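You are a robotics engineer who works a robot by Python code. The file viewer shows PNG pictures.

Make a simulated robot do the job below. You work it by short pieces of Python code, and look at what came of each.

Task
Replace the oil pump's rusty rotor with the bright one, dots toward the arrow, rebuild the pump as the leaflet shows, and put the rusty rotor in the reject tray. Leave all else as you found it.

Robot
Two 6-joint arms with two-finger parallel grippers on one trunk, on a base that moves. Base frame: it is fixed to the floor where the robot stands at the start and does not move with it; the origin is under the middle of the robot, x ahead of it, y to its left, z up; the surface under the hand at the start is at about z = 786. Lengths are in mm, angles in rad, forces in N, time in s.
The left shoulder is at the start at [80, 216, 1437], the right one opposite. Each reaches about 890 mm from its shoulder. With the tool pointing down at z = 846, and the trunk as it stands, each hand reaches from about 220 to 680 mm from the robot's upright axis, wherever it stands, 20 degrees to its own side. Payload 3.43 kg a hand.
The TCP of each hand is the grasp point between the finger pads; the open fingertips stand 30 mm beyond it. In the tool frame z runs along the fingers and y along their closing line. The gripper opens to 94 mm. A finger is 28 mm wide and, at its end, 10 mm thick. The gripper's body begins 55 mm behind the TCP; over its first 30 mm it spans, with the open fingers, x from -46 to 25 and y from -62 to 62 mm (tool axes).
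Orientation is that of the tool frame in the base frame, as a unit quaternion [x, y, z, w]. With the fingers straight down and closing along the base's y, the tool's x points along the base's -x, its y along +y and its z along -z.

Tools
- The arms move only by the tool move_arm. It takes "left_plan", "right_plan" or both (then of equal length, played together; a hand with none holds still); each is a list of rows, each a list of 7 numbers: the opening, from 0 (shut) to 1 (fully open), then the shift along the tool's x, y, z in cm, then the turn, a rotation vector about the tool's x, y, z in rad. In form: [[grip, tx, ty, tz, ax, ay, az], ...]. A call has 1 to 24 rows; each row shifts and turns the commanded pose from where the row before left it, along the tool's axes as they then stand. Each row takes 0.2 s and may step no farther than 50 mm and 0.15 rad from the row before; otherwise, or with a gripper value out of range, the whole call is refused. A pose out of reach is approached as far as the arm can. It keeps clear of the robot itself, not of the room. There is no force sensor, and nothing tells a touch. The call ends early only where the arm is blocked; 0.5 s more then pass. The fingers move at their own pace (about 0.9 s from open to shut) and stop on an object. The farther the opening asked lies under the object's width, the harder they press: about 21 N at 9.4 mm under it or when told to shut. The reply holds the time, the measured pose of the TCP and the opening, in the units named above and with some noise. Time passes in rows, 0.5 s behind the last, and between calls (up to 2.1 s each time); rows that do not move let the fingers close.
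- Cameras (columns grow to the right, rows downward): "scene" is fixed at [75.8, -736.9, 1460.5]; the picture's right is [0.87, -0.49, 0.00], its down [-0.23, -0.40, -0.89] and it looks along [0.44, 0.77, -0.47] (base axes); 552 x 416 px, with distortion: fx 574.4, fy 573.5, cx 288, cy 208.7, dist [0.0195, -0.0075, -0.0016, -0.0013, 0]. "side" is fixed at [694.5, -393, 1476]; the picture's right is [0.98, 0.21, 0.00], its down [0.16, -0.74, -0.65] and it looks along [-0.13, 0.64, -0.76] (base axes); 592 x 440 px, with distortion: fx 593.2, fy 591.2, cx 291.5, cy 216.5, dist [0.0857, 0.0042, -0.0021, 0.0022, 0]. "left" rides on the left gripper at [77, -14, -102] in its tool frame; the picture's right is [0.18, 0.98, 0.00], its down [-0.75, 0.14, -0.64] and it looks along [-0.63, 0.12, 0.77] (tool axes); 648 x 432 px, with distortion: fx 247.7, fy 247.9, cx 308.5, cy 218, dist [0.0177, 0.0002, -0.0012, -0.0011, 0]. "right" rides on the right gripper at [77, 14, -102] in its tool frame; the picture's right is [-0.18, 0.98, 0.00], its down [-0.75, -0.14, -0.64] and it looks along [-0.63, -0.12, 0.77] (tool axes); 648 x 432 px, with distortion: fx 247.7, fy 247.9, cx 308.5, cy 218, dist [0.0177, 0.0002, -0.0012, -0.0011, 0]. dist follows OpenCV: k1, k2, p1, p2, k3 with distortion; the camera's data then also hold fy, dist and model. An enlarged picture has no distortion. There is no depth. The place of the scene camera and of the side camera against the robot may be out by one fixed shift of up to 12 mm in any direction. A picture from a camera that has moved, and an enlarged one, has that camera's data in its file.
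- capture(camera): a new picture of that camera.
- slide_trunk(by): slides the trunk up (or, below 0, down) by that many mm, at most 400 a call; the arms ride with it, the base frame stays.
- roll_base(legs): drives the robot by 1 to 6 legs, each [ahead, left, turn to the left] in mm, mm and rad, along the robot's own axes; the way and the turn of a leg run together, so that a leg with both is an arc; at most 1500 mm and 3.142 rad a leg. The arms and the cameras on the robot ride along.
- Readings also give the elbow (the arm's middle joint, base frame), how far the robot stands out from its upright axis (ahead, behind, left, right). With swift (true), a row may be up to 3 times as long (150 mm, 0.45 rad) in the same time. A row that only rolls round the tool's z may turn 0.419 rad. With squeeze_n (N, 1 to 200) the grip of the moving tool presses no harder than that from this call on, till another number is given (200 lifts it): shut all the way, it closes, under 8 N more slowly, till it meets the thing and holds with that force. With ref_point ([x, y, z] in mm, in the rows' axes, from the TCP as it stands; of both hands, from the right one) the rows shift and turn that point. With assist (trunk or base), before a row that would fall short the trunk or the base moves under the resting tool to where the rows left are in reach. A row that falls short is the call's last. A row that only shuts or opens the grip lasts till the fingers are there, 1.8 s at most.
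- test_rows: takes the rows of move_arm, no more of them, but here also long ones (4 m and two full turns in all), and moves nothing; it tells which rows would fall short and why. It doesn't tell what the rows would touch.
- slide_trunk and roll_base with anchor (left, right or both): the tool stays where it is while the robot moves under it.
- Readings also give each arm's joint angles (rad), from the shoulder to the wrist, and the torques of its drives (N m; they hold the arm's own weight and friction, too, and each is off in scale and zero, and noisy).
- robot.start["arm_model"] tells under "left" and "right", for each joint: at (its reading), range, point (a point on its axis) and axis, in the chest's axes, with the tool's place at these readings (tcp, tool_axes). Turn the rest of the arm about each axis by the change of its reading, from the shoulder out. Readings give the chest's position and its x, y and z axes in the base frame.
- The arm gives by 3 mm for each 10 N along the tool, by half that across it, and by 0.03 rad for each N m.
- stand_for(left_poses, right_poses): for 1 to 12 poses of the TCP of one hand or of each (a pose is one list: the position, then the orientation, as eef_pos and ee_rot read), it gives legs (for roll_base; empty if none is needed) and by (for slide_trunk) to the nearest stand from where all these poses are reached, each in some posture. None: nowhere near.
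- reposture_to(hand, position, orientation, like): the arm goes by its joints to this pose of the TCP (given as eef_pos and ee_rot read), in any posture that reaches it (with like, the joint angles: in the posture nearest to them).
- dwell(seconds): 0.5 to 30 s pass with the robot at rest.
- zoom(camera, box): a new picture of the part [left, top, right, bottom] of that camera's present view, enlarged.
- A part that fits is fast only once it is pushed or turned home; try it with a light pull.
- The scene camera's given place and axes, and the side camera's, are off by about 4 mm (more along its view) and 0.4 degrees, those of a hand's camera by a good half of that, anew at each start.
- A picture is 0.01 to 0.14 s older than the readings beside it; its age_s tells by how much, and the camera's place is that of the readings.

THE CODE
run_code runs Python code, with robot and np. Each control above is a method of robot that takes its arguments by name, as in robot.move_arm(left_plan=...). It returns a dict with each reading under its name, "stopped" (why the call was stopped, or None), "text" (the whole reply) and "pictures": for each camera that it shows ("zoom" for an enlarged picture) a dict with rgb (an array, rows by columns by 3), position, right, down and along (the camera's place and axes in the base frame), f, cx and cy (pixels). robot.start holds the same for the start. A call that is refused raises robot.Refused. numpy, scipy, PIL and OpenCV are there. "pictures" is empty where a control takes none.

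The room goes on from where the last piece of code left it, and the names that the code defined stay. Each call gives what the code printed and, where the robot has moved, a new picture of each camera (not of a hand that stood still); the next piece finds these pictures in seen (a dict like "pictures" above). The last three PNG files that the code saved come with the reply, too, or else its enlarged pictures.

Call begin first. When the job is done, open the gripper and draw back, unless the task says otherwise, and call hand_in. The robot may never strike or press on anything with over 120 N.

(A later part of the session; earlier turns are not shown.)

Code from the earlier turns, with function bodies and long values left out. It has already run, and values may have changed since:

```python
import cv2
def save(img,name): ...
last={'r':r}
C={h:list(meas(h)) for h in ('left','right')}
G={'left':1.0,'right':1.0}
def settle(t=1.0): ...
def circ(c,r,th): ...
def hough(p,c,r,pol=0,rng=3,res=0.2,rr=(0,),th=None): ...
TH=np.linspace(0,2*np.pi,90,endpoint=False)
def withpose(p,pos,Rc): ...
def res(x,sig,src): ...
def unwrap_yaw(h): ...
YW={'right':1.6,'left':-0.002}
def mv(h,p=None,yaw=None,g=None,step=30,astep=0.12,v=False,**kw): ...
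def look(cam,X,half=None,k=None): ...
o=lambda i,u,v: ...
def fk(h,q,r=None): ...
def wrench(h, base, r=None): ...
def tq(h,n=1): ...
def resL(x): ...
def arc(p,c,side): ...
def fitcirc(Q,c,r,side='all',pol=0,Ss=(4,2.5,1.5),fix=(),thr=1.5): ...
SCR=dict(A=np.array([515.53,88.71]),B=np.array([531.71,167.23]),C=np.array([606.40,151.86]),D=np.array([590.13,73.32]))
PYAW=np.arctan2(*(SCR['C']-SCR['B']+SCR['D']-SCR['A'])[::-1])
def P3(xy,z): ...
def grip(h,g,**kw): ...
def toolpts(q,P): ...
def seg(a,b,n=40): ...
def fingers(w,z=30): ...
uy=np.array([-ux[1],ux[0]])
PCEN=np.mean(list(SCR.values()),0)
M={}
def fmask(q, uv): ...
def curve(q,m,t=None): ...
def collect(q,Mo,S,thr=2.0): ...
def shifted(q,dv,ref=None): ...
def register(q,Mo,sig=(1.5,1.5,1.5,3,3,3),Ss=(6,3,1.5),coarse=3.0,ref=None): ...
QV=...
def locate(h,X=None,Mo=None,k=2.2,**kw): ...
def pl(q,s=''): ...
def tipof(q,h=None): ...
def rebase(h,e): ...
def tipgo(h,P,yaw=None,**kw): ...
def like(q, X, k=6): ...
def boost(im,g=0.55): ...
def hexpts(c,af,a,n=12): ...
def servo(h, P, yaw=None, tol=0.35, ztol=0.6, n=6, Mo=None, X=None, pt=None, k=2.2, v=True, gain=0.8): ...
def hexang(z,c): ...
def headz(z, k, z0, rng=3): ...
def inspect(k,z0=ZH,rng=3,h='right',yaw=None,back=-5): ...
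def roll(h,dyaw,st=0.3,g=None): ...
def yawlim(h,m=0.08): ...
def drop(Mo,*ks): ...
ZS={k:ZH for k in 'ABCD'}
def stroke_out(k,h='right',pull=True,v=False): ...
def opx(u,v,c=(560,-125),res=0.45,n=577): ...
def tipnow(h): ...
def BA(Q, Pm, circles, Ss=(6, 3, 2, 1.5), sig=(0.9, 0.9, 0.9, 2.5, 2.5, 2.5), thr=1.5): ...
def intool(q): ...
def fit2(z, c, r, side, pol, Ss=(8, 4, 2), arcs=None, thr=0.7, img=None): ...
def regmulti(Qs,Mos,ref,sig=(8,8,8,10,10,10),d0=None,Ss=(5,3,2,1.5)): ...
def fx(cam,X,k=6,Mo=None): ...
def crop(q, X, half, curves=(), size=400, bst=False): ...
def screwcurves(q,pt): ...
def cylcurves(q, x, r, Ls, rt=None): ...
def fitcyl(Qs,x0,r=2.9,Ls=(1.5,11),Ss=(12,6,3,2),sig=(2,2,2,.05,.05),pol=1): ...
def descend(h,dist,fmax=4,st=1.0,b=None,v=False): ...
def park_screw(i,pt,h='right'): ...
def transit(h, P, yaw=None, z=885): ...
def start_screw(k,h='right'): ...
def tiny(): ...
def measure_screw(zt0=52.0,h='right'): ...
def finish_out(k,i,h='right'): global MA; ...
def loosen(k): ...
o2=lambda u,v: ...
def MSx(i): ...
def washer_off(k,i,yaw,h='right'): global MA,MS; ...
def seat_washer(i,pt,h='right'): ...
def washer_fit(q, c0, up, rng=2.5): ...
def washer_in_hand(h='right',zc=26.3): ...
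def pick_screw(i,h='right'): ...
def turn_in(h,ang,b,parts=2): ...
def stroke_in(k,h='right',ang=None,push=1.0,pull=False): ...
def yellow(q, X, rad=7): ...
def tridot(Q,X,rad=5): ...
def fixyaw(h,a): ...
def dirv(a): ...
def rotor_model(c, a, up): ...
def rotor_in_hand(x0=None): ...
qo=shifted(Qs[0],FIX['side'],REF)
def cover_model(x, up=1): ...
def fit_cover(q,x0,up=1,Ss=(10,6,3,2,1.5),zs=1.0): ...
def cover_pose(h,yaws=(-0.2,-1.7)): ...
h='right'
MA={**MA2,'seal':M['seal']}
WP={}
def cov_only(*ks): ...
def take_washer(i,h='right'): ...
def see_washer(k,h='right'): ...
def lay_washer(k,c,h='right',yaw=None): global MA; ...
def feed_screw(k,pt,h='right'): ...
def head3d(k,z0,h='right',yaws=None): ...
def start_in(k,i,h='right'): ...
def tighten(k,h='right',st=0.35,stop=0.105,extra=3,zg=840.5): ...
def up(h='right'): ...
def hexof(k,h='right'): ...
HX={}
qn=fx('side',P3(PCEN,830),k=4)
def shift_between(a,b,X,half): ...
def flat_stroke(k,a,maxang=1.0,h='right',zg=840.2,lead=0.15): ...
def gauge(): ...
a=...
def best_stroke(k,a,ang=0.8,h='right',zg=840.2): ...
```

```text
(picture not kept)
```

```python
rng=np.random.default_rng(1)
def hunt(k,a,tries=16,h='right'):
    base=a+np.pi/3*np.round((0.0-a)/(np.pi/3))
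    tipgo(h,P3(SCR[k],878),base); servo(h,P3(SCR[k],851),tol=1,ztol=1.2,Mo=MA,v=False,k=1.9); out=[]
    for n in range(tries):
        roll(h,base+rng.choice([-1,0,1])*np.pi/3+rng.uniform(0.0,0.25)-YW[h])
        servo(h,P3(SCR[k]+rng.uniform(-1,1)*dirv(YW[h]),841.0),tol=0.6,ztol=0.5,Mo=MA,v=False,k=1.9,n=5,gain=0.6)
        b=tq(h); w0=grip(h,0); ws=[w0]; ts=[]
        if w0<10:
            for i in range(9):
                roll(h,-0.1,0.1); w=last['r'][h+'_grip_width']; ws.append(w); ts.append(round(last['r'][h+'_joint torques'][6]-b[6],2))
                if i>=1 and w>8.15: break
        grip(h,18/94); out.append(min(ws))
        if min(ws)<=8.0 and len(ws)>4: print('  good',ws,ts); break
    up(); a2=hexof(k); da=(a-a2+0.06)%(np.pi/3)-0.06; print(k,out,'screw %.2f'%da); return a2
for k in 'DA': HX[k]=hunt(k,HX[k])
gauge(); tiny()
```

```text
good [9.0, 8.7, 7.9, 7.8, 7.9, 7.9, 7.8, 7.9, 8.0, 8.5] [np.float64(-0.07), np.float64(0.04), np.float64(0.06), np.float64(0.07), np.float64(0.08), np.float64(0.1), np.float64(0.11), np.float64(0.12), np.float64(0.08)]
D [7.8] screw 0.43
  good [8.0, 8.0, 8.0, 8.0, 8.4] [np.float64(0.1), np.float64(0.17), np.float64(0.14), np.float64(0.16)]
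A [8.2, 8.3, 8.0] screw 0.08
heads lower than at the start by (mm) {'B': np.float32(0.06), 'C': np.float32(0.01), 'D': np.float32(0.0)} cover [0.18 0.13] [0.29 0.3 ]
at 2575 s; pictures: scene, side, t.png
```

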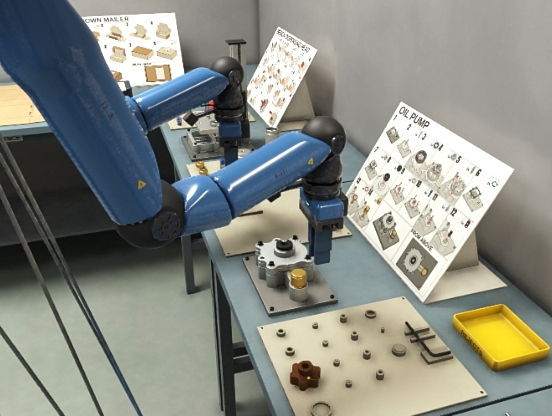

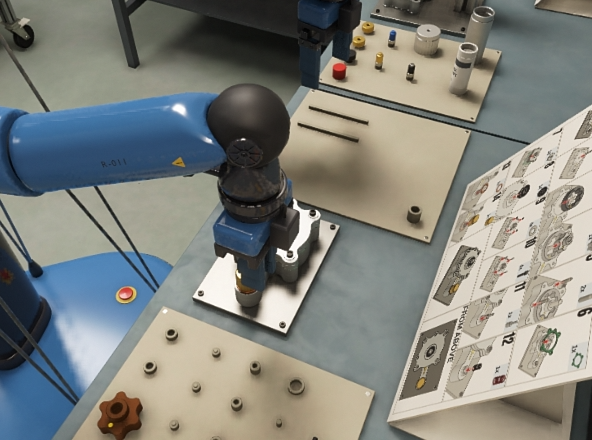

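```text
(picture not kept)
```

```python
for k in 'DBC': HX[k]=hunt(k,HX[k],tries=12)
gauge()
grip(h,0.9); VF=[]
for yaw in (-2.0,-0.9,0.1,1.1,2.1,3.1):
    tipgo(h,P3(PCEN,905),yaw); settle(0.5); VF.append(locate(h,P3(PCEN,838),cov_only('wA','wB','wC','wD'),k=2.3))
Mc0={k:M[k] for k in ('lA','lB','lC','lD','d1','d2','boss','seal')}
for nm,Q in (('start',[register(q,Mc0,coarse=0,Ss=(2,1.5)) for q in QV[:10]]),('now',[register(q,Mc0,coarse=0,Ss=(2,1.5)) for q in VF])):
    print(nm)
    for k in ('hA','hB','hC','hD','wA','wB','wC','wD','seal','p0','p3','cap'):
        m=M[k]; v=fitcirc(Q,m['v'][:3],m['v'][3],m['side'],m['pol'],Ss=(4,2.5,1.5),fix=(3,))[0]; print('  ',k,(v[:3]-m['v'][:3]).round(2),end='')
        if k in('hD','wD','cap'): print()
tipgo(h,[600,-110,890],0.0)
qc=fx('scene',P3(PCEN-10*uy,830),k=6); save(cv2.resize(qc['rgb'],None,fx=1.6,fy=1.6,interpolation=cv2.INTER_CUBIC),'a.png')
```

```text
good [9.0, 8.0, 7.9, 8.0, 8.0, 8.0, 7.9, 8.2] [np.float64(-0.03), np.float64(0.1), np.float64(0.13), np.float64(0.13), np.float64(0.1), np.float64(0.14), np.float64(0.13)]
D [8.2, 7.9] screw 0.27
  good [8.9, 8.8, 8.0, 8.0, 8.0, 8.1, 8.5] [np.float64(0.13), np.float64(0.03), np.float64(0.12), np.float64(0.17), np.float64(0.19), np.float64(0.16)]
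B [7.8, 8.5, 8.1, 8.0] screw 0.11
  good [8.2, 8.2, 7.8, 7.8, 7.8, 7.8, 7.8, 8.2] [np.float64(0.12), np.float64(0.13), np.float64(0.14), np.float64(0.13), np.float64(0.15), np.float64(0.12), np.float64(0.15)]
C [8.7, 8.4, 8.4, 8.5, 7.8] screw 0.50
heads lower than at the start by (mm) {'B': np.float32(0.07), 'C': np.float32(0.09), 'D': np.float32(0.03)} cover [0.19 0.1 ] [0.32 0.31]
start
   hA [0.01 0.02 0.07]   hB [0.03 0.   0.05]   hC [ 0.02 -0.   -0.01]   hD [-0.07 -0.01  0.03]
   wA [-0.02 -0.03 -0.05]   wB [ 0.02 -0.01 -0.  ]   wC [ 0.03 -0.02 -0.08]   wD [-0.06 -0.   -0.02]
   seal [-0.02  0.01  0.02]   p0 [-0.06 -0.1   0.08]   p3 [-0.    0.15 -0.17]   cap [-0.24  0.45  0.4 ]
now
   hA [-0.18  0.1   0.08]   hB [-0.43  0.19 -0.14]   hC [-0.37  0.43 -0.12]   hD [-0.15  0.35 -0.11]
   wA [-1.32  0.05  0.01]   wB [-0.46  1.31 -0.08]   wC [ 0.64  0.21 -0.05]   wD [-0.66  0.24 -0.19]
   seal [-0.01  0.01  0.02]   p0 [-0.5   0.48 -0.2 ]   p3 [-0.55 -0.04  0.24]   cap [-0.54  1.7   1.65]
at 2696 s; pictures: scene, right, side, a.png
```

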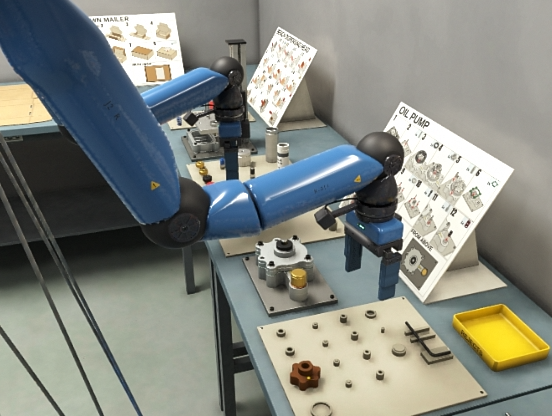

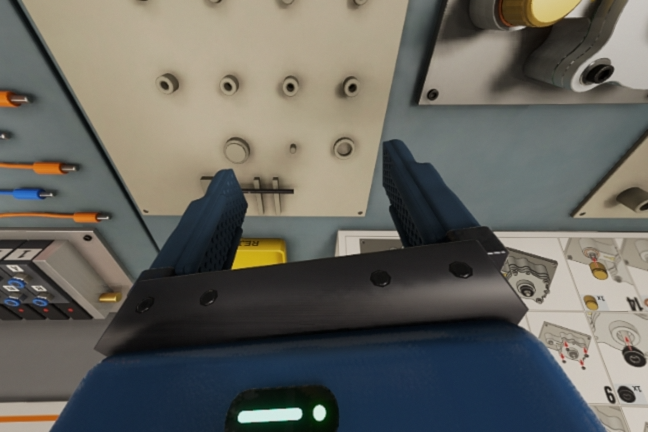

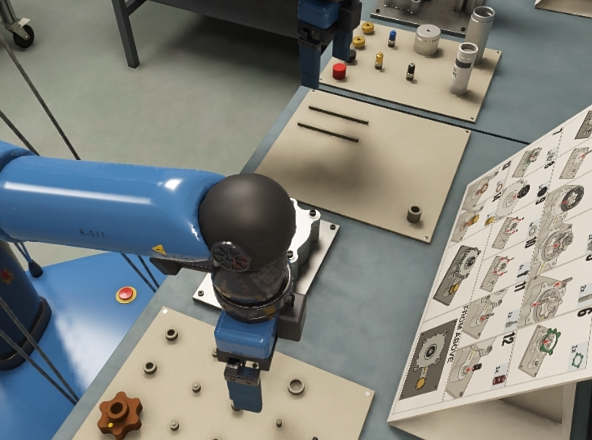

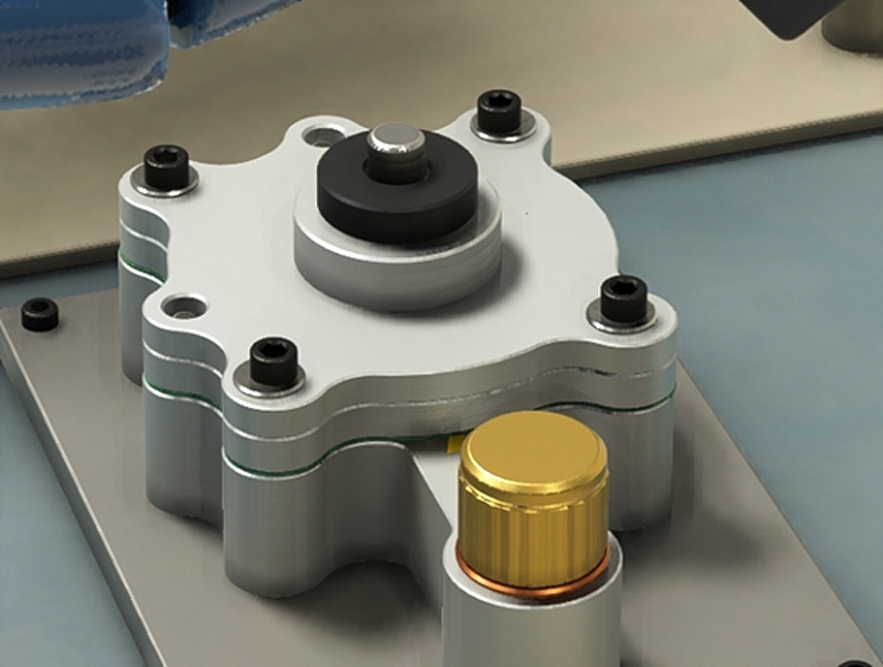

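```python
QF=[register(q,Mc0,coarse=0,Ss=(2,1.5)) for q in VF]
MF=dict(Mc0); HP={}
for k in 'ABCD':
    for p_ in 'hw':
        m=M[p_+k]; v=fitcirc(QF,m['v'][:3],m['v'][3],m['side'],m['pol'],Ss=(4,2.5,1.5),fix=(3,))[0]; MF[p_+k]=dict(m,v=v)
    HP[k]=MF['h'+k]['v'][:2].copy(); WP[k]=MF['w'+k]['v'][:2].copy()
def washer_now(k):
    Q=[]
    for yaw in (PYAW,PYAW+2.6):
        tipgo(h,P3(SCR[k]+12*dirv(yaw),882),yaw); q=locate(h,P3((SCR[k]+PCEN)/2,835),drop(MF,'w'+k),k=1.8); Q.append(like(q,P3(SCR[k],839),k=5))
    c=np.mean([hough(z,P3(SCR[k],839),7.52,0,rng=2,res=0.1)[1] for z in Q],0)
    v=fitcirc(Q,c,7.52,'all',0,Ss=(5,3,2),fix=(2,3))[0]; MF['w'+k]['v']=v; WP[k]=v[:2].copy()
    print(k,'washer from hole',(v[:2]-SCR[k]).round(2),'from screw',(v[:2]-HP[k]).round(2)); return crop(Q[0],P3(SCR[k],840),12,[circ(v[:3],7.52,TH)],300)
def centre_washer(k):
    T=(SCR[k]+HP[k])/2; d=WP[k]-T; u=d/np.linalg.norm(d); yaw=(np.arctan2(u[1],u[0])-np.pi/2+np.pi/2)%np.pi-np.pi/2
    if yaw<-1.2: yaw+=np.pi
    Mo=drop(MF,'w'+k); grip(h,21/94); transit(h,T,yaw,z=880)
    servo(h,P3(T,850),tol=0.8,ztol=1,Mo=Mo,v=False,k=1.9)
    for n in range(4):
        q=servo(h,P3(T,840.3),tol=0.4,ztol=0.7,Mo=Mo,v=False,n=8,k=1.9,gain=0.6)
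        dd,w=descend(h,5,2,0.6); q=locate(h,Mo=Mo,k=1.9); e=tipof(q)-P3(T,0); print('  down',e.round(2),'along',round(e[:2]@u,2),q['fit'])
        if abs(e[:2]@u)<0.35 or n==3: break
        mv(h,C[h][0]+[0,0,2.5]); rebase(h,np.r_[e[:2]*0.3,0])
    b=tq(h); w=grip(h,0,squeeze_n=200); q=locate(h,Mo=Mo,k=1.9); print('  w',w,'hand along',round((tipof(q)[:2]-T)@u,2),wrench(h,b).round(1))
    grip(h,21/94); up(); return washer_now(k)
transit(h,SCR['A'],PYAW,z=885); grip(h,21/94)
save(centre_washer('A'),'a.png')
```

```text
down [  0.22  -0.81 838.02] along -0.22 (0.32, 340)
  w 13.8 hand along 0.97 [ 1.7 -0.6  1.6 -0. ]
A washer from hole [-1.14  0.02] from screw [-0.97 -0.07]
at 2720 s; pictures: scene, right, side, a.png
```

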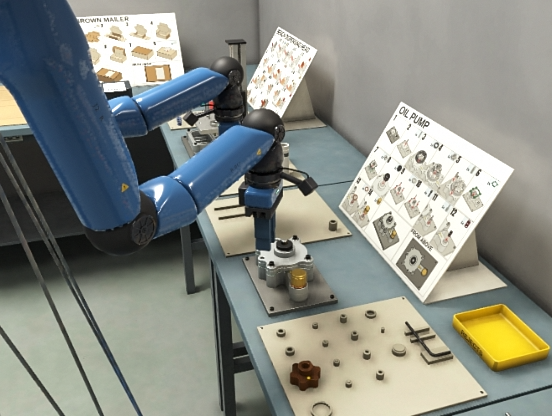

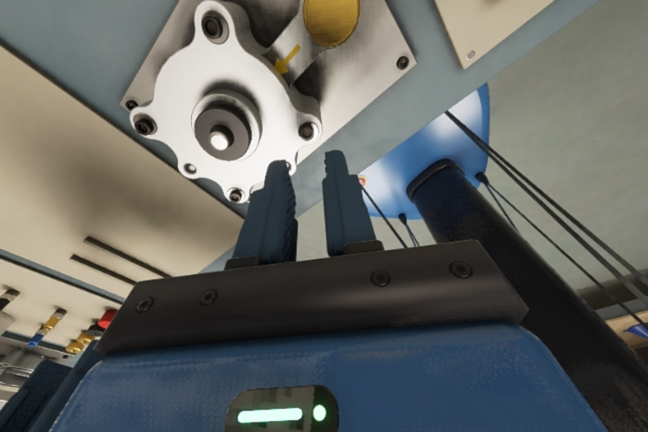

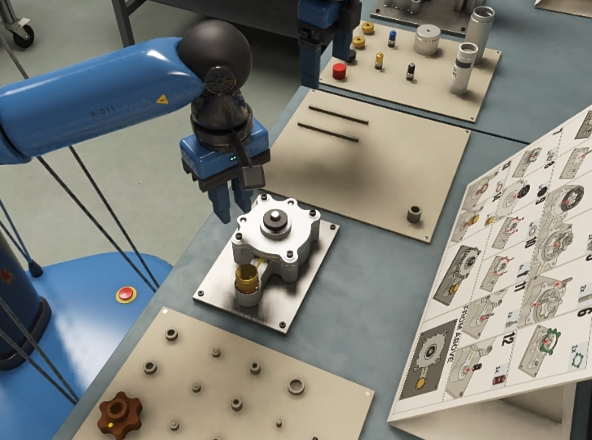

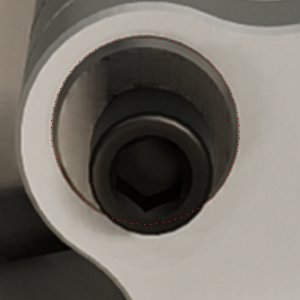

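```python
def centre_washer(k,fmax=11):
    T=(SCR[k]+HP[k])/2; d=WP[k]-T; u=d/np.linalg.norm(d); yaw=(np.arctan2(u[1],u[0]))%np.pi-np.pi/2
    if yaw<-1.2: yaw+=np.pi
    Mo=drop(MF,'w'+k); grip(h,21/94); transit(h,T,yaw,z=880)
    servo(h,P3(WP[k],850),tol=0.8,ztol=1,Mo=Mo,v=False,k=1.9)
    q=servo(h,P3(WP[k],840.3),tol=0.5,ztol=0.7,Mo=Mo,v=False,n=8,k=1.9,gain=0.6)
    dd,w=descend(h,5,2,0.6); b=tq(h); w=grip(h,0); log=[]; c0=C[h][0].copy()
    if not 12.5<w<15.5: print('w',w); grip(h,21/94); up(); return washer_now(k)
    for n in range(14):
        q=locate(h,Mo=Mo,k=1.9); e=(tipof(q)[:2]-T)@u; f=wrench(h,b); log.append('%.2f/%.1fN/%.1f'%(e,-f[:2]@u,last['r'][h+'_grip_width']))
        if e<0.2 or -f[:2]@u>fmax: break
        mv(h,C[h][0]-P3(u*0.4,0))
    print('  ',' '.join(log))
    mv(h,c0-P3(u*max(0,np.linalg.norm(d)-e),0)); grip(h,21/94); up(); return washer_now(k)
save(centre_washer('A'),'a.png')
```

```text
1.05/-0.2N/13.6 1.04/0.1N/13.6 1.03/2.4N/13.6 1.00/1.9N/13.6 1.01/3.2N/13.6 1.01/5.4N/13.6 1.01/4.9N/13.6 1.01/5.0N/13.6 1.01/6.8N/13.6 1.00/6.2N/13.6 1.00/7.8N/13.6 0.94/10.1N/13.6 0.95/9.7N/13.6 0.98/12.3N/13.6
A washer from hole [-1.06  0.09] from screw [-0.9  0. ]
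at 2744 s; pictures: scene, side, a.png
```

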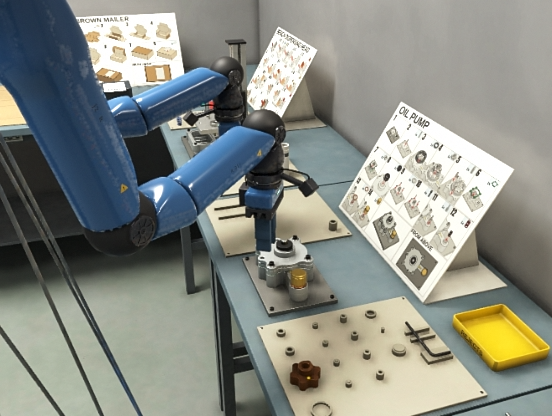

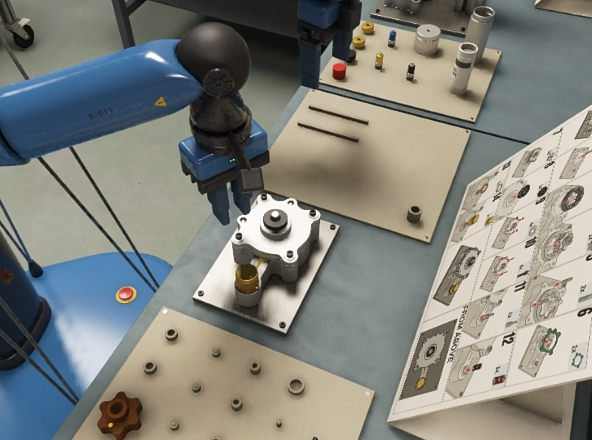

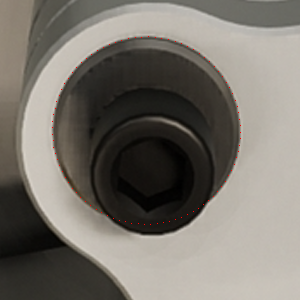

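```python
for k in 'BCD': washer_now(k)
def out_stroke(k,ang,zg=841.0):
    lo,hi=yawlim(h); y=max(lo+0.05,min(-0.4-ang/2+0.6,hi-ang-0.05))
    grip(h,18/94); tipgo(h,P3(SCR[k],878),y); servo(h,P3(HP[k],851),tol=1,ztol=1.2,Mo=MF,v=False,k=1.9)
    servo(h,P3(HP[k],zg),tol=0.45,ztol=0.4,Mo=MF,v=False,k=1.9,n=10,gain=0.6)
    b=tq(h,2); w0=grip(h,0); log=[]; y0=YW[h]
    while YW[h]-y0<ang-1e-6:
        roll(h,0.3,0.15); log.append('%.2f/%.1f'%(b[6]-last['r'][h+'_joint torques'][6],last['r'][h+'_grip_width']))
    print(k,'out',w0,' '.join(log)); grip(h,21/94); up()
transit(h,SCR['A'],PYAW,z=880); out_stroke('A',4.5)
def head_rel(k):
    Q=[]
    for yaw in (PYAW,PYAW+2.6):
        tipgo(h,P3(SCR[k]+0*dirv(yaw),882),yaw); q=locate(h,P3((SCR[k]+PCEN)/2,835),drop(MF,'h'+k,'w'+k),k=1.8); Q.append(like(q,P3(SCR[k],845),k=5))
    v=fitcirc(Q,MF['h'+k]['v'][:3],4.88,'far',1,Ss=(8,4,2),fix=(3,))[0]; print(k,'head',(v[:2]-HP[k]).round(2),'rise %.2f'%(v[2]-M['h'+k]['v'][2])); return v[2]-M['h'+k]['v'][2]
head_rel('A'); save(washer_now('A'),'a.png')
```

```text
B washer from hole [-0.32  1.39] from screw [0.13 1.18]
C washer from hole [0.75 0.31] from screw [ 1.15 -0.12]
D washer from hole [-0.59  0.32] from screw [-0.46 -0.01]
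A out 9.1 0.05/8.9 0.08/8.6 0.08/9.3 0.05/9.3 0.05/8.5 0.08/8.5 0.08/8.8 0.04/8.8 0.04/8.5 0.05/8.5 0.08/8.8 0.08/8.8 0.05/8.8 0.08/8.8 0.05/8.8
A head [0.01 0.1 ] rise 0.81
A washer from hole [-1.06  0.02] from screw [-0.9  -0.07]
at 2821 s; pictures: scene, side, a.png
```

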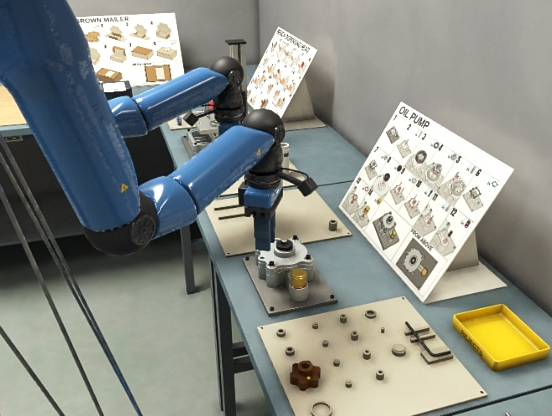

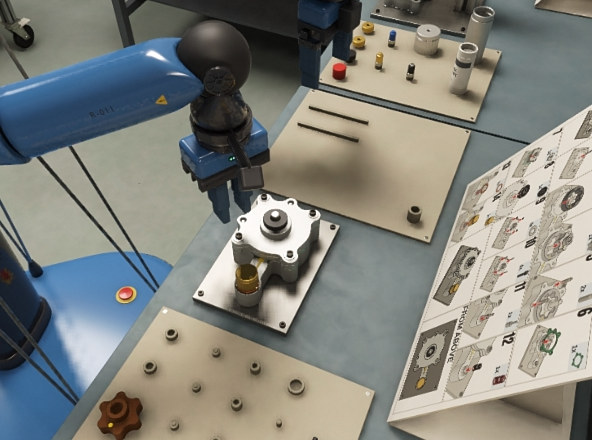

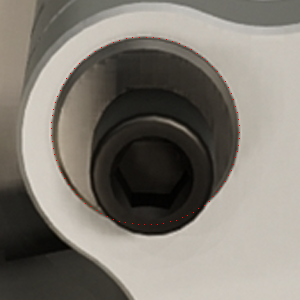

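```python
def slide_washer(k):
    T=(SCR[k]+HP[k])/2; d=WP[k]-T; u=d/np.linalg.norm(d); yaw=(np.arctan2(u[1],u[0]))%np.pi-np.pi/2
    if yaw<-1.2: yaw+=np.pi
    Mo=drop(MF,'w'+k,'h'+k); grip(h,21/94); transit(h,T,yaw,z=880)
    servo(h,P3(WP[k],850),tol=0.8,ztol=1,Mo=Mo,v=False,k=1.9)
    q=servo(h,P3(WP[k],840.3),tol=0.5,ztol=0.7,Mo=Mo,v=False,n=8,k=1.9,gain=0.6)
    dd,w=descend(h,5,1.6,0.6); b=tq(h); w=grip(h,0,squeeze_n=12); log=[]
    if 12.5<w<15.5:
        q=locate(h,Mo=Mo,k=1.9); t0=tipof(q)[:2]; off=(WP[k]-t0); off-=u*(off@u)
        for n in range(16):
            e=tipof(q)[:2]+off-T; f=wrench(h,b); log.append('%.2f,%.2f/%.1fN'%(*e,np.linalg.norm(f[:2])))
            if np.linalg.norm(e)<0.25 or np.linalg.norm(f[:2])>9: break
            mv(h,C[h][0]-P3(e/np.linalg.norm(e)*0.3,0)); q=locate(h,Mo=Mo,k=1.9)
    print('  w',w,' '.join(log))
    grip(h,21/94,squeeze_n=200); up(); return washer_now(k)
save(slide_washer('A'),'a.png')
```

```text
w 14.4 -1.00,-0.03/2.6N -0.99,-0.05/2.0N -0.75,0.07/2.3N -0.96,-0.97/0.6N -0.96,-0.78/0.5N -0.90,0.01/0.6N -1.06,-0.06/0.5N -0.99,0.02/2.0N -1.06,-0.14/1.6N -1.00,-0.06/1.7N -0.82,0.08/5.2N -0.78,0.10/4.0N -0.78,0.08/4.1N -0.80,0.07/4.2N -0.80,0.07/4.1N -0.74,0.12/6.6N
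A washer from hole [-1.04 -0.01] from screw [-0.88 -0.1 ]
at 2847 s; pictures: scene, side, a.png
```

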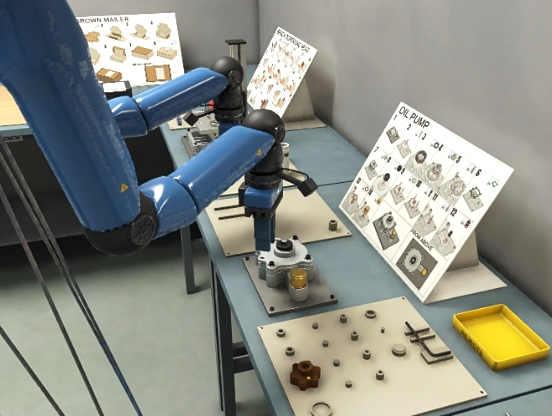

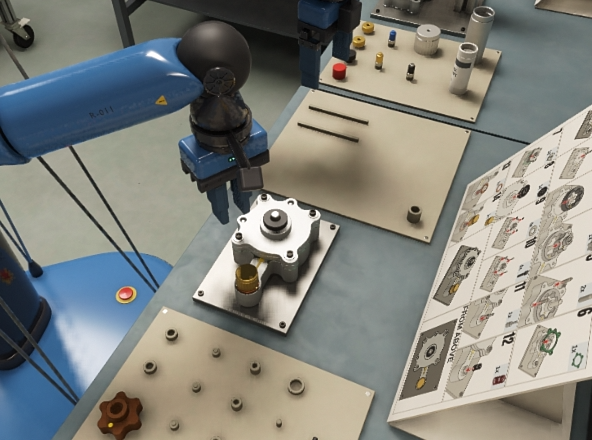

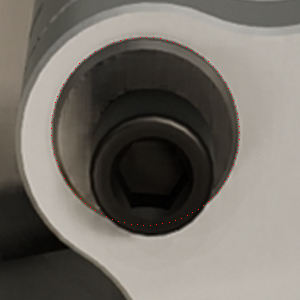

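```python
k='A'; T=(SCR[k]+HP[k])/2; d=WP[k]-T; u=d/np.linalg.norm(d); yaw=np.pi/2
Mo=drop(MF,'w'+k,'h'+k); transit(h,T,yaw,z=880)
servo(h,P3(WP[k],850),tol=0.8,ztol=1,Mo=Mo,v=False,k=1.9)
q=servo(h,P3(WP[k],840.3),tol=0.5,ztol=0.7,Mo=Mo,v=False,n=8,k=1.9,gain=0.6); b=tq(h,2)
dd,w=descend(h,5,1.6,0.6,b=b); w=grip(h,0,squeeze_n=200); print(w)
for n in range(4):
    q=locate(h,Mo=Mo,k=1.9); f=wrench(h,b); print('lift',(tipof(q)-P3(T,0)).round(2),f[:3].round(1))
    if f[2]>0.5: break
    mv(h,C[h][0]+[0,0,0.6])
for n in range(10):
    mv(h,C[h][0]-P3(u*0.4,0)); q=locate(h,Mo=Mo,k=1.9); f=wrench(h,b); e=tipof(q)-P3(T,0); print(e.round(2),f[:3].round(1),last['r'][h+'_grip_width'])
    if e[:2]@u<0.2 or np.linalg.norm(f[:2])>8: break
grip(h,21/94); up(); save(washer_now(k),'a.png')
```

```text
13.9
lift [ -0.7    0.72 837.71] [ 1.7  0.2 -0.8]
lift [ -0.68   0.73 837.67] [ 1.5  0.  -1. ]
lift [ -0.6    0.81 837.99] [ 0.8 -0.   0.7]
[ -0.52   0.83 837.95] [ 1.2  0.1 -0.3] 13.9
[ -0.67   0.59 837.95] [ 3.  -0.9 -1.1] 13.9
[ -0.61   0.64 837.88] [ 2.7 -0.7 -0. ] 13.9
[ -0.67   0.56 837.85] [ 6.3 -0.7 -1.4] 13.9
[ -0.63   0.53 837.68] [ 6.  -0.1 -1. ] 13.9
[ -0.56   0.47 837.79] [ 5.  -0.6  1.4] 13.9
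[ -0.49   0.52 837.7 ] [ 5.9 -0.4  0.2] 13.9
[ -0.54   0.46 837.77] [ 5.9 -0.3 -0.1] 13.9
[ -0.67   0.13 837.98] [ 7.6 -0.6 -0.5] 13.9
[ -0.46   0.12 837.74] [ 9.2  0.6 -0.9] 13.9
A washer from hole [-0.87  0.09] from screw [-0.71  0.  ]
at 2871 s; pictures: scene, side, a.png
```

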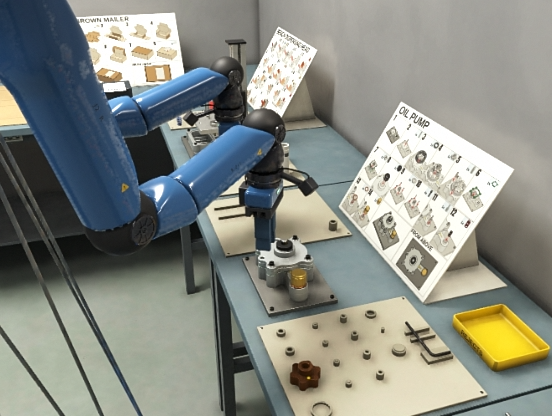

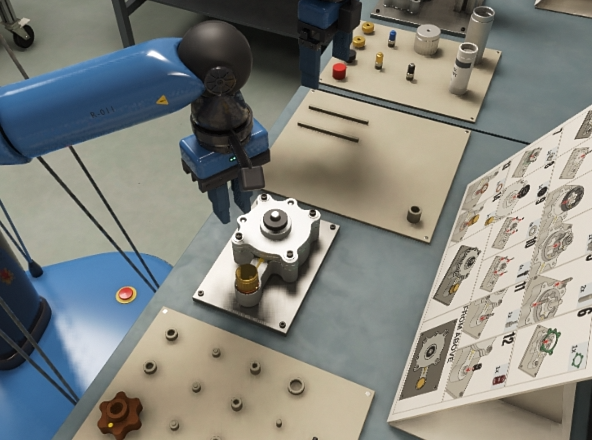

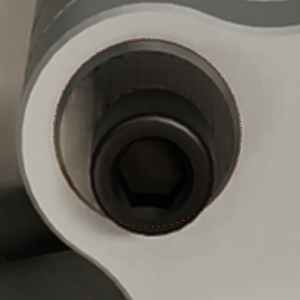

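```python
qref=qn
def gaugeA():
    tipgo(h,[590,-230,930],0.0); settle(0.5); q_=fx('side',P3(PCEN,830),k=4)
    print('lower than in the reference by',{k:round(float(shift_between(qref,q_,P3(SCR[k],845.5),4.0)[1]/0.68),2) for k in 'ABCD'}); transit(h,[570,0],PYAW,z=885)
gaugeA(); out_stroke('A',3.0); gaugeA(); tiny()
```

```text
lower than in the reference by {'A': -0.1, 'B': 0.21, 'C': 0.24, 'D': 0.07}
A out 8.9 0.06/8.8 0.05/8.8 0.01/8.8 0.05/8.8 0.05/8.5 0.06/8.5 0.01/8.5 0.03/8.5 0.04/8.5 0.04/8.4
lower than in the reference by {'A': -0.53, 'B': 0.21, 'C': 0.24, 'D': 0.07}
at 2905 s; pictures: scene, right, side, t.png
```

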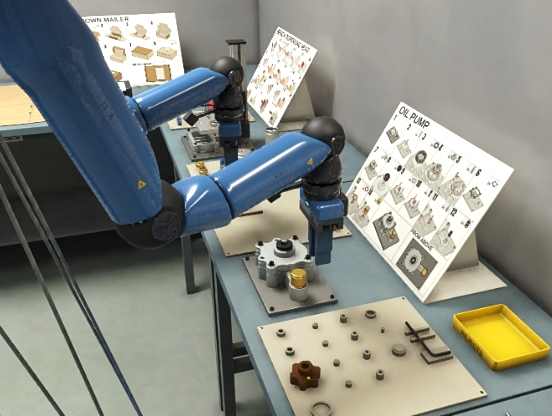

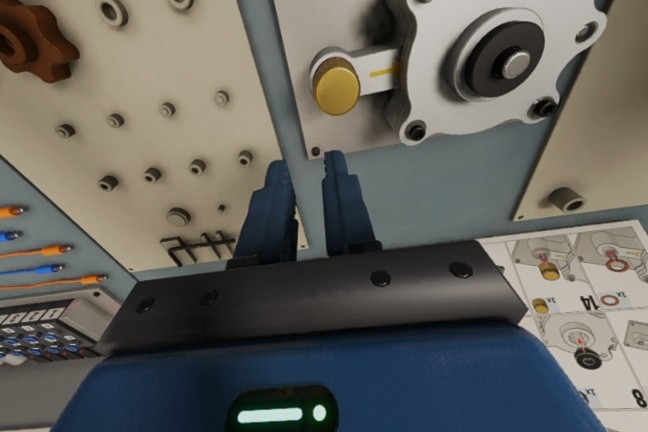

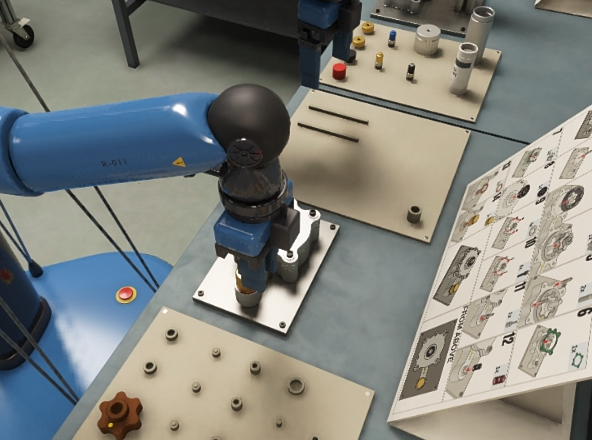

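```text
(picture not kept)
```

```python
print(tipnow(h),YW[h],G)
```

```text
[570.   0. 885.] -0.20319830219740428 {'left': 0.85, 'right': 0.22340425531914893}
at 2905 s; pictures: none, as the robot has not moved
```

```python
im=slide_washer('A'); save(im,'wA.png') if False else None
from PIL import Image
print(type(im))
try:
    (im if isinstance(im,Image.Image) else Image.fromarray(im)).save('wA.png')
except Exception as e: print(e)
tiny()
```

```text
w 13.5 -1.20,0.07/0.4N -1.10,0.05/1.1N -0.96,0.08/0.7N -0.85,0.15/1.0N -0.17,0.34/0.1N 0.21,0.48/0.5N 0.51,-0.04/0.9N -0.53,-0.41/1.3N -0.55,-0.41/0.9N -0.13,-0.26/0.7N 0.26,0.33/0.6N 0.29,0.65/0.6N 0.27,0.18/1.0N 0.33,0.21/1.8N -0.13,-0.56/1.0N 0.16,-0.88/0.6N
A washer from hole [ 0.56 -0.9 ] from screw [ 0.72 -0.98]
<class 'numpy.ndarray'>
at 2933 s; pictures: scene, right, side, wA.png, t.png
```

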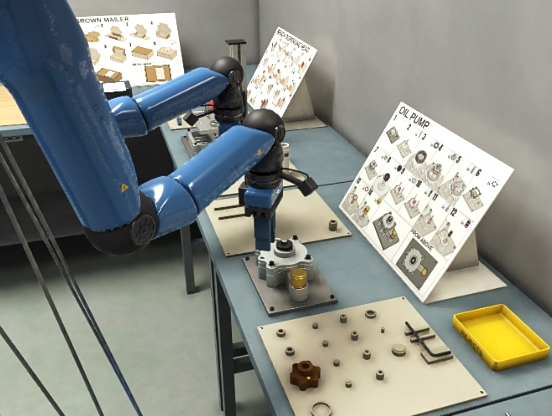

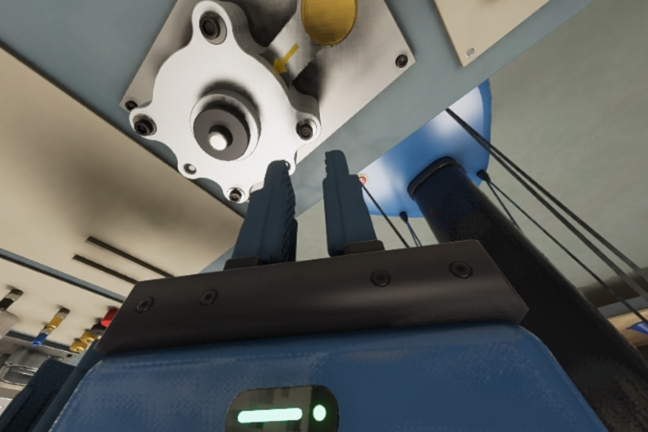

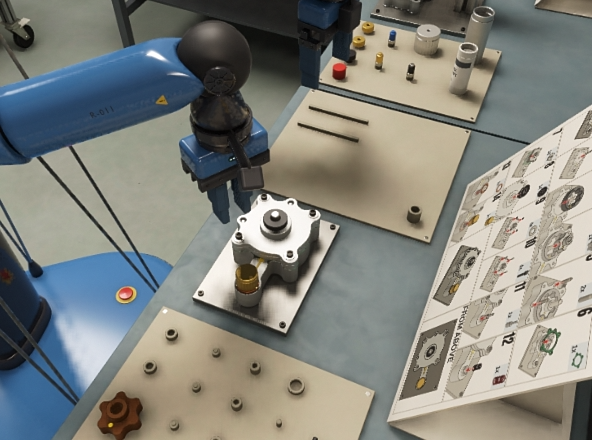

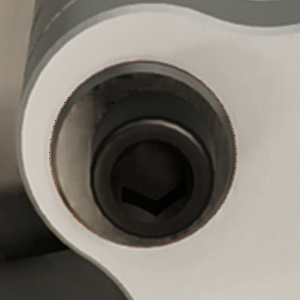

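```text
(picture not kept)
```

```python
def slide_washer(k):
    T=(SCR[k]+HP[k])/2; d=WP[k]-T; u=d/np.linalg.norm(d); yaw=(np.arctan2(u[1],u[0]))%np.pi-np.pi/2
    if yaw<-1.2: yaw+=np.pi
    Mo=drop(MF,'w'+k,'h'+k); grip(h,21/94); transit(h,T,yaw,z=880)
    servo(h,P3(WP[k],850),tol=0.8,ztol=1,Mo=Mo,v=False,k=1.9)
    q=servo(h,P3(WP[k],840.3),tol=0.5,ztol=0.7,Mo=Mo,v=False,n=8,k=1.9,gain=0.6)
    dd,w=descend(h,5,1.6,0.6); b=tq(h); w=grip(h,0,squeeze_n=12); log=[]
    if 12.5<w<15.5:
        q=locate(h,Mo=Mo,k=1.9); t0=tipof(q)[:2]; off=(WP[k]-t0); off-=u*(off@u)
        for n in range(16):
            e=tipof(q)[:2]+off-T; f=wrench(h,b); log.append('%.2f,%.2f/%.1fN'%(*e,np.linalg.norm(f[:2])))
            if np.linalg.norm(e)<0.5 or np.linalg.norm(f[:2])>9: break
            mv(h,C[h][0]-P3(e/np.linalg.norm(e)*0.2,0)); q=locate(h,Mo=Mo,k=1.9)
    print('  w',w,' '.join(log))
    grip(h,21/94,squeeze_n=200); up(); return washer_now(k)
im=slide_washer('A'); Image.fromarray(im).save('wA.png'); tiny()
```

```text
w 13.6 0.58,-0.85/2.5N 0.61,-0.86/1.2N 0.50,-0.83/1.6N 0.57,-0.86/2.3N 0.29,-0.61/2.8N -0.15,-0.37/2.6N
A washer from hole [-0.63 -0.38] from screw [-0.47 -0.46]
at 2954 s; pictures: scene, side, wA.png, t.png
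```

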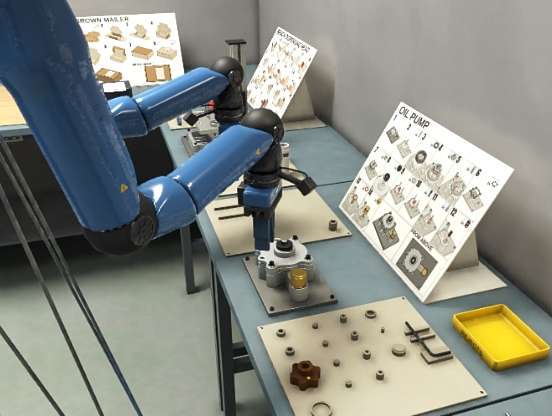

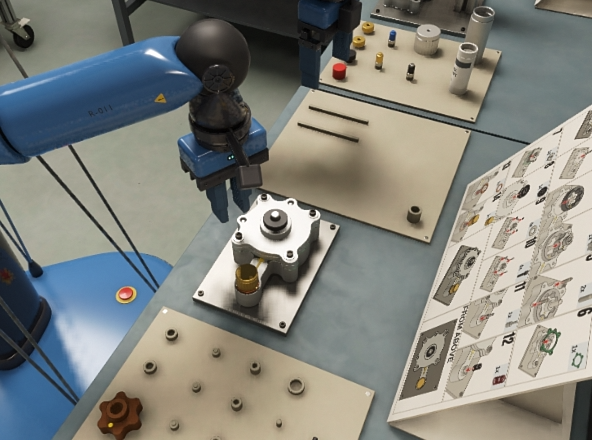

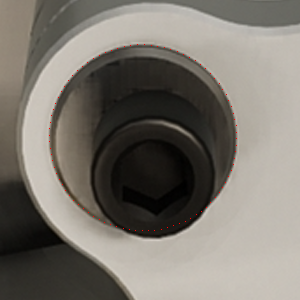

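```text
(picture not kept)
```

```python
grip(h,18/94,squeeze_n=200)
start_screw('A'); n=tighten('A',stop=0.09,extra=2,zg=841.0); up()
if n<2:
    start_screw('A'); n=tighten('A',stop=0.09,extra=2,zg=841.0); up()
gaugeA(); tiny()
```

```text
A err [ 0.5 -0.5 -0.1] w0 9.1 0.4:-0.00/9.0 0.7:0.02/9.0 1.1:0.01/9.0 1.4:0.03/9.0 1.8:0.01/9.0 2.1:0.04/8.8 2.5:0.05/8.8 2.8:0.04/8.7 3.2:0.07/8.6 3.5:0.08/8.6 3.9:0.08/8.8 4.2:0.09/8.9 4.6:0.11/9.1 4.9:0.06/8.5 5.2:0.04/8.6 5.6:0.09/8.9
A err [-0.4  0.   0.1] w0 8.4 0.4:0.10/9.1 0.7:0.04/9.0 1.1:0.05/8.1 1.4:0.11/8.1
lower than in the reference by {'A': 0.03, 'B': 0.22, 'C': 0.22, 'D': 0.09}
at 3010 s; pictures: scene, right, side, t.png
```

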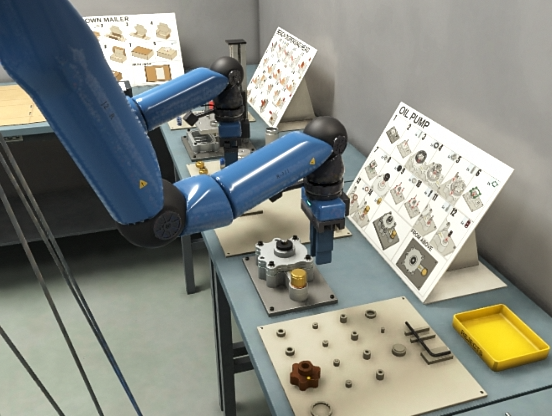

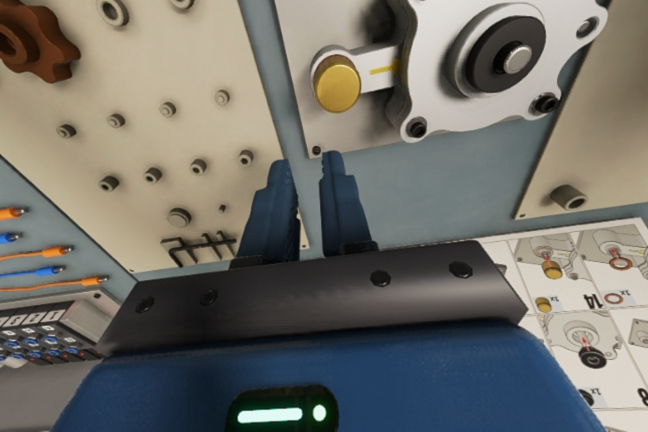

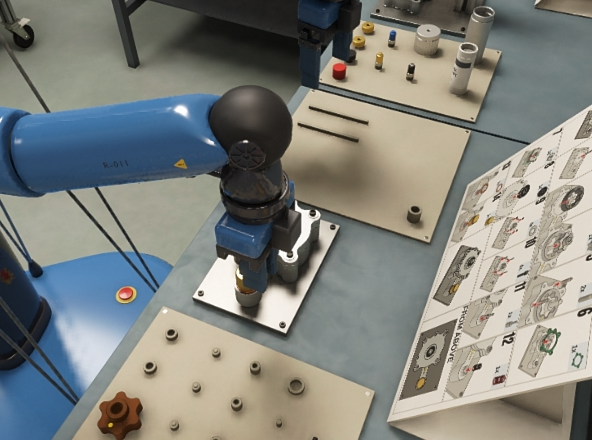

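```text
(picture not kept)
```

```python
a=hexof('A')
for i in range(3):
    a2=hunt('A',a); da=(a-a2+0.06)%(np.pi/3)-0.06; a=a2
    if da<0.05 and i>0: break
HX['A']=a
gaugeA(); tiny()
```

```text
good [8.8, 8.8, 8.1, 8.0, 8.1, 8.1, 8.1, 8.4] [np.float64(0.02), np.float64(0.0), np.float64(0.09), np.float64(0.12), np.float64(0.1), np.float64(0.13), np.float64(0.12)]
A [8.5, 8.6, 8.1, 8.0] screw 0.42
  good [8.4, 8.0, 7.9, 8.0, 8.2] [np.float64(0.04), np.float64(0.12), np.float64(0.17), np.float64(0.17)]
A [8.8, 7.9] screw 0.07
  good [8.5, 8.0, 8.0, 7.9, 8.5] [np.float64(0.0), np.float64(0.06), np.float64(0.13), np.float64(0.15)]
A [7.9] screw 0.03
lower than in the reference by {'A': 0.07, 'B': 0.22, 'C': 0.22, 'D': 0.09}
at 3078 s; pictures: scene, side, t.png
```

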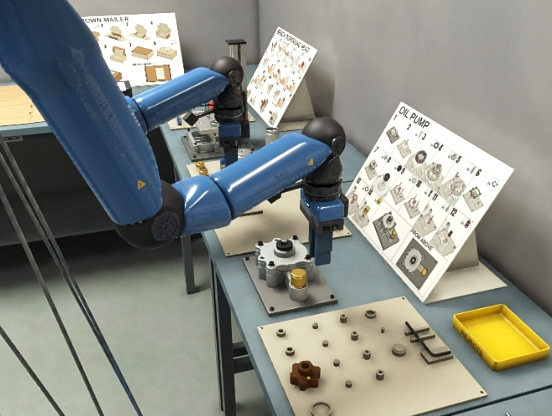

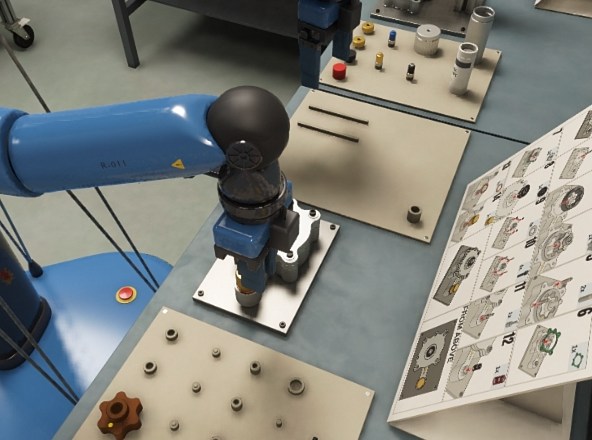

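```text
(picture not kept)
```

```python
out_stroke('B',4.5); gaugeA(); tiny()
```

```text
B out 8.8 0.05/8.9 0.07/9.2 0.03/9.1 0.05/8.6 0.07/8.9 0.04/9.1 0.03/8.9 0.05/8.3 0.07/8.9 0.04/8.9 0.06/8.5 0.09/8.5 0.07/9.0 0.04/9.0 0.04/8.5
lower than in the reference by {'A': 0.07, 'B': 0.21, 'C': 0.22, 'D': 0.09}
at 3108 s; pictures: scene, side, t.png
```

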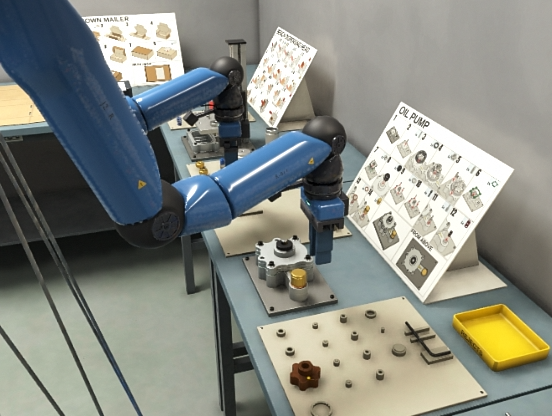

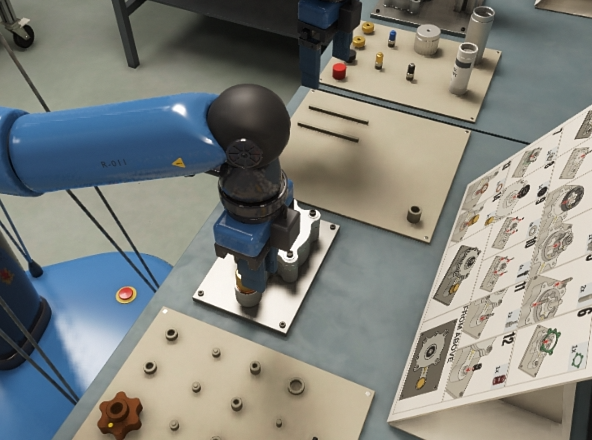

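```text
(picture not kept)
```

```python
def gA():
    tipgo(h,[590,-230,930],0.0); settle(0.5); q_=fx('side',P3(PCEN,830),k=4)
    d={k:round(float(shift_between(qref,q_,P3(SCR[k],845.5),4.0)[1]/0.68),2) for k in 'ABCD'}; print(d); transit(h,[570,0],PYAW,z=885); return d
for i in range(3):
    out_stroke('B',4.5,zg=840.6); d=gA()
    if d['B']<-0.2: break
tiny()
```

```text
B out 8.8 0.06/8.9 0.04/8.8 0.07/9.0 0.01/9.0 0.03/8.6 0.08/8.8 0.07/8.9 0.05/8.8 0.06/8.8 0.04/8.8 0.03/8.8 0.03/8.8 0.04/8.8 0.04/8.8 0.03/8.8
{'A': 0.06, 'B': -0.21, 'C': 0.21, 'D': 0.1}
at 3138 s; pictures: scene, right, side, t.png
```

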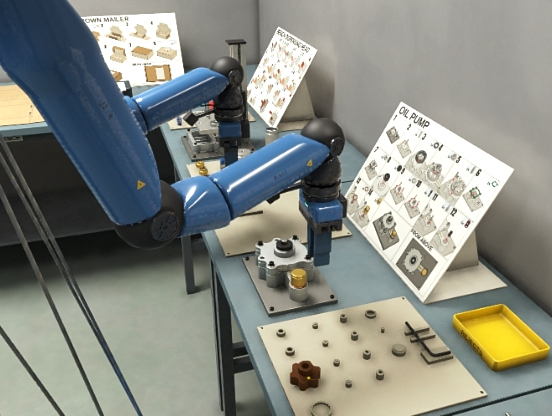

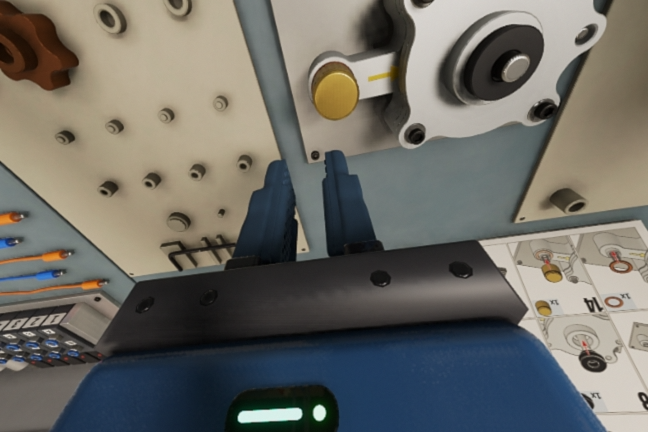

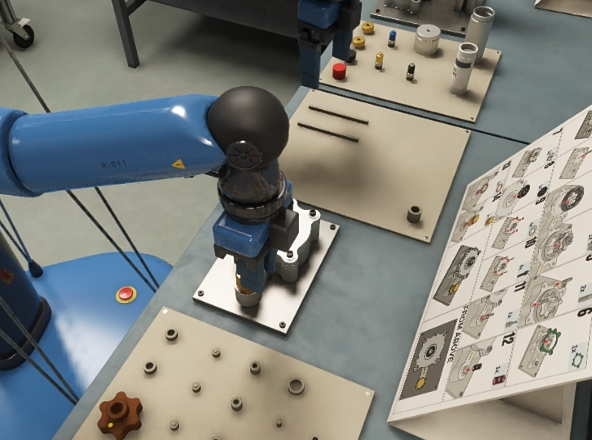

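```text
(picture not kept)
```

```python
washer_now('B'); im=slide_washer('B'); Image.fromarray(im).save('wB.png'); tiny()
```

```text
B washer from hole [-0.52  1.28] from screw [-0.07  1.07]
  w 13.6 -0.22,0.89/1.4N -0.21,0.92/1.7N -0.18,0.91/1.5N -0.15,0.89/1.6N -0.15,0.90/1.5N -0.43,0.37/1.3N -0.43,0.56/1.0N 0.65,0.33/0.8N -0.05,-0.02/0.7N
B washer from hole [-0.11  0.38] from screw [0.35 0.17]
at 3166 s; pictures: scene, right, side, wB.png, t.png
```

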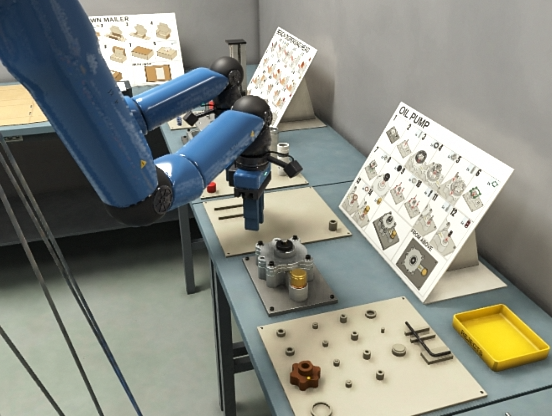

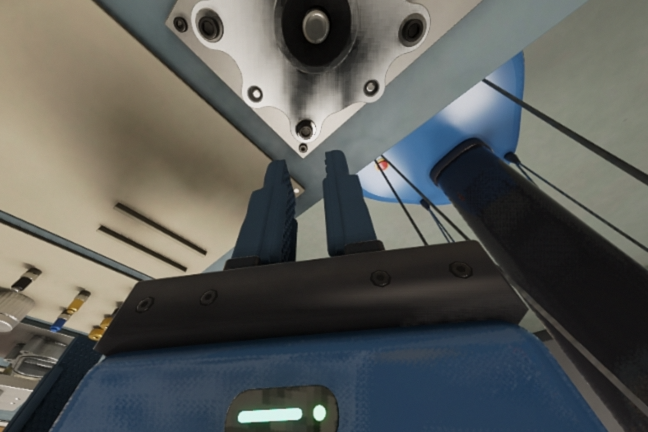

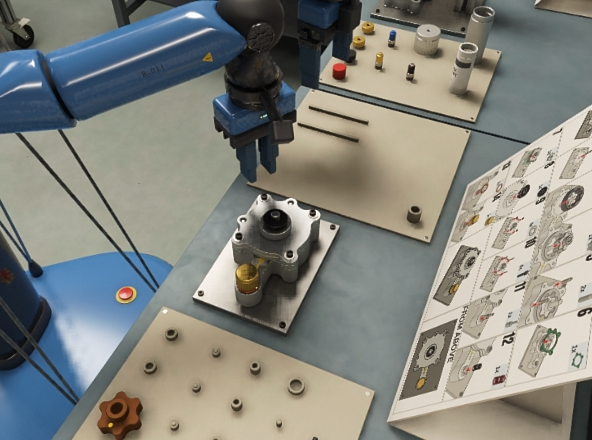

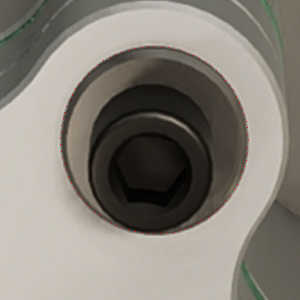

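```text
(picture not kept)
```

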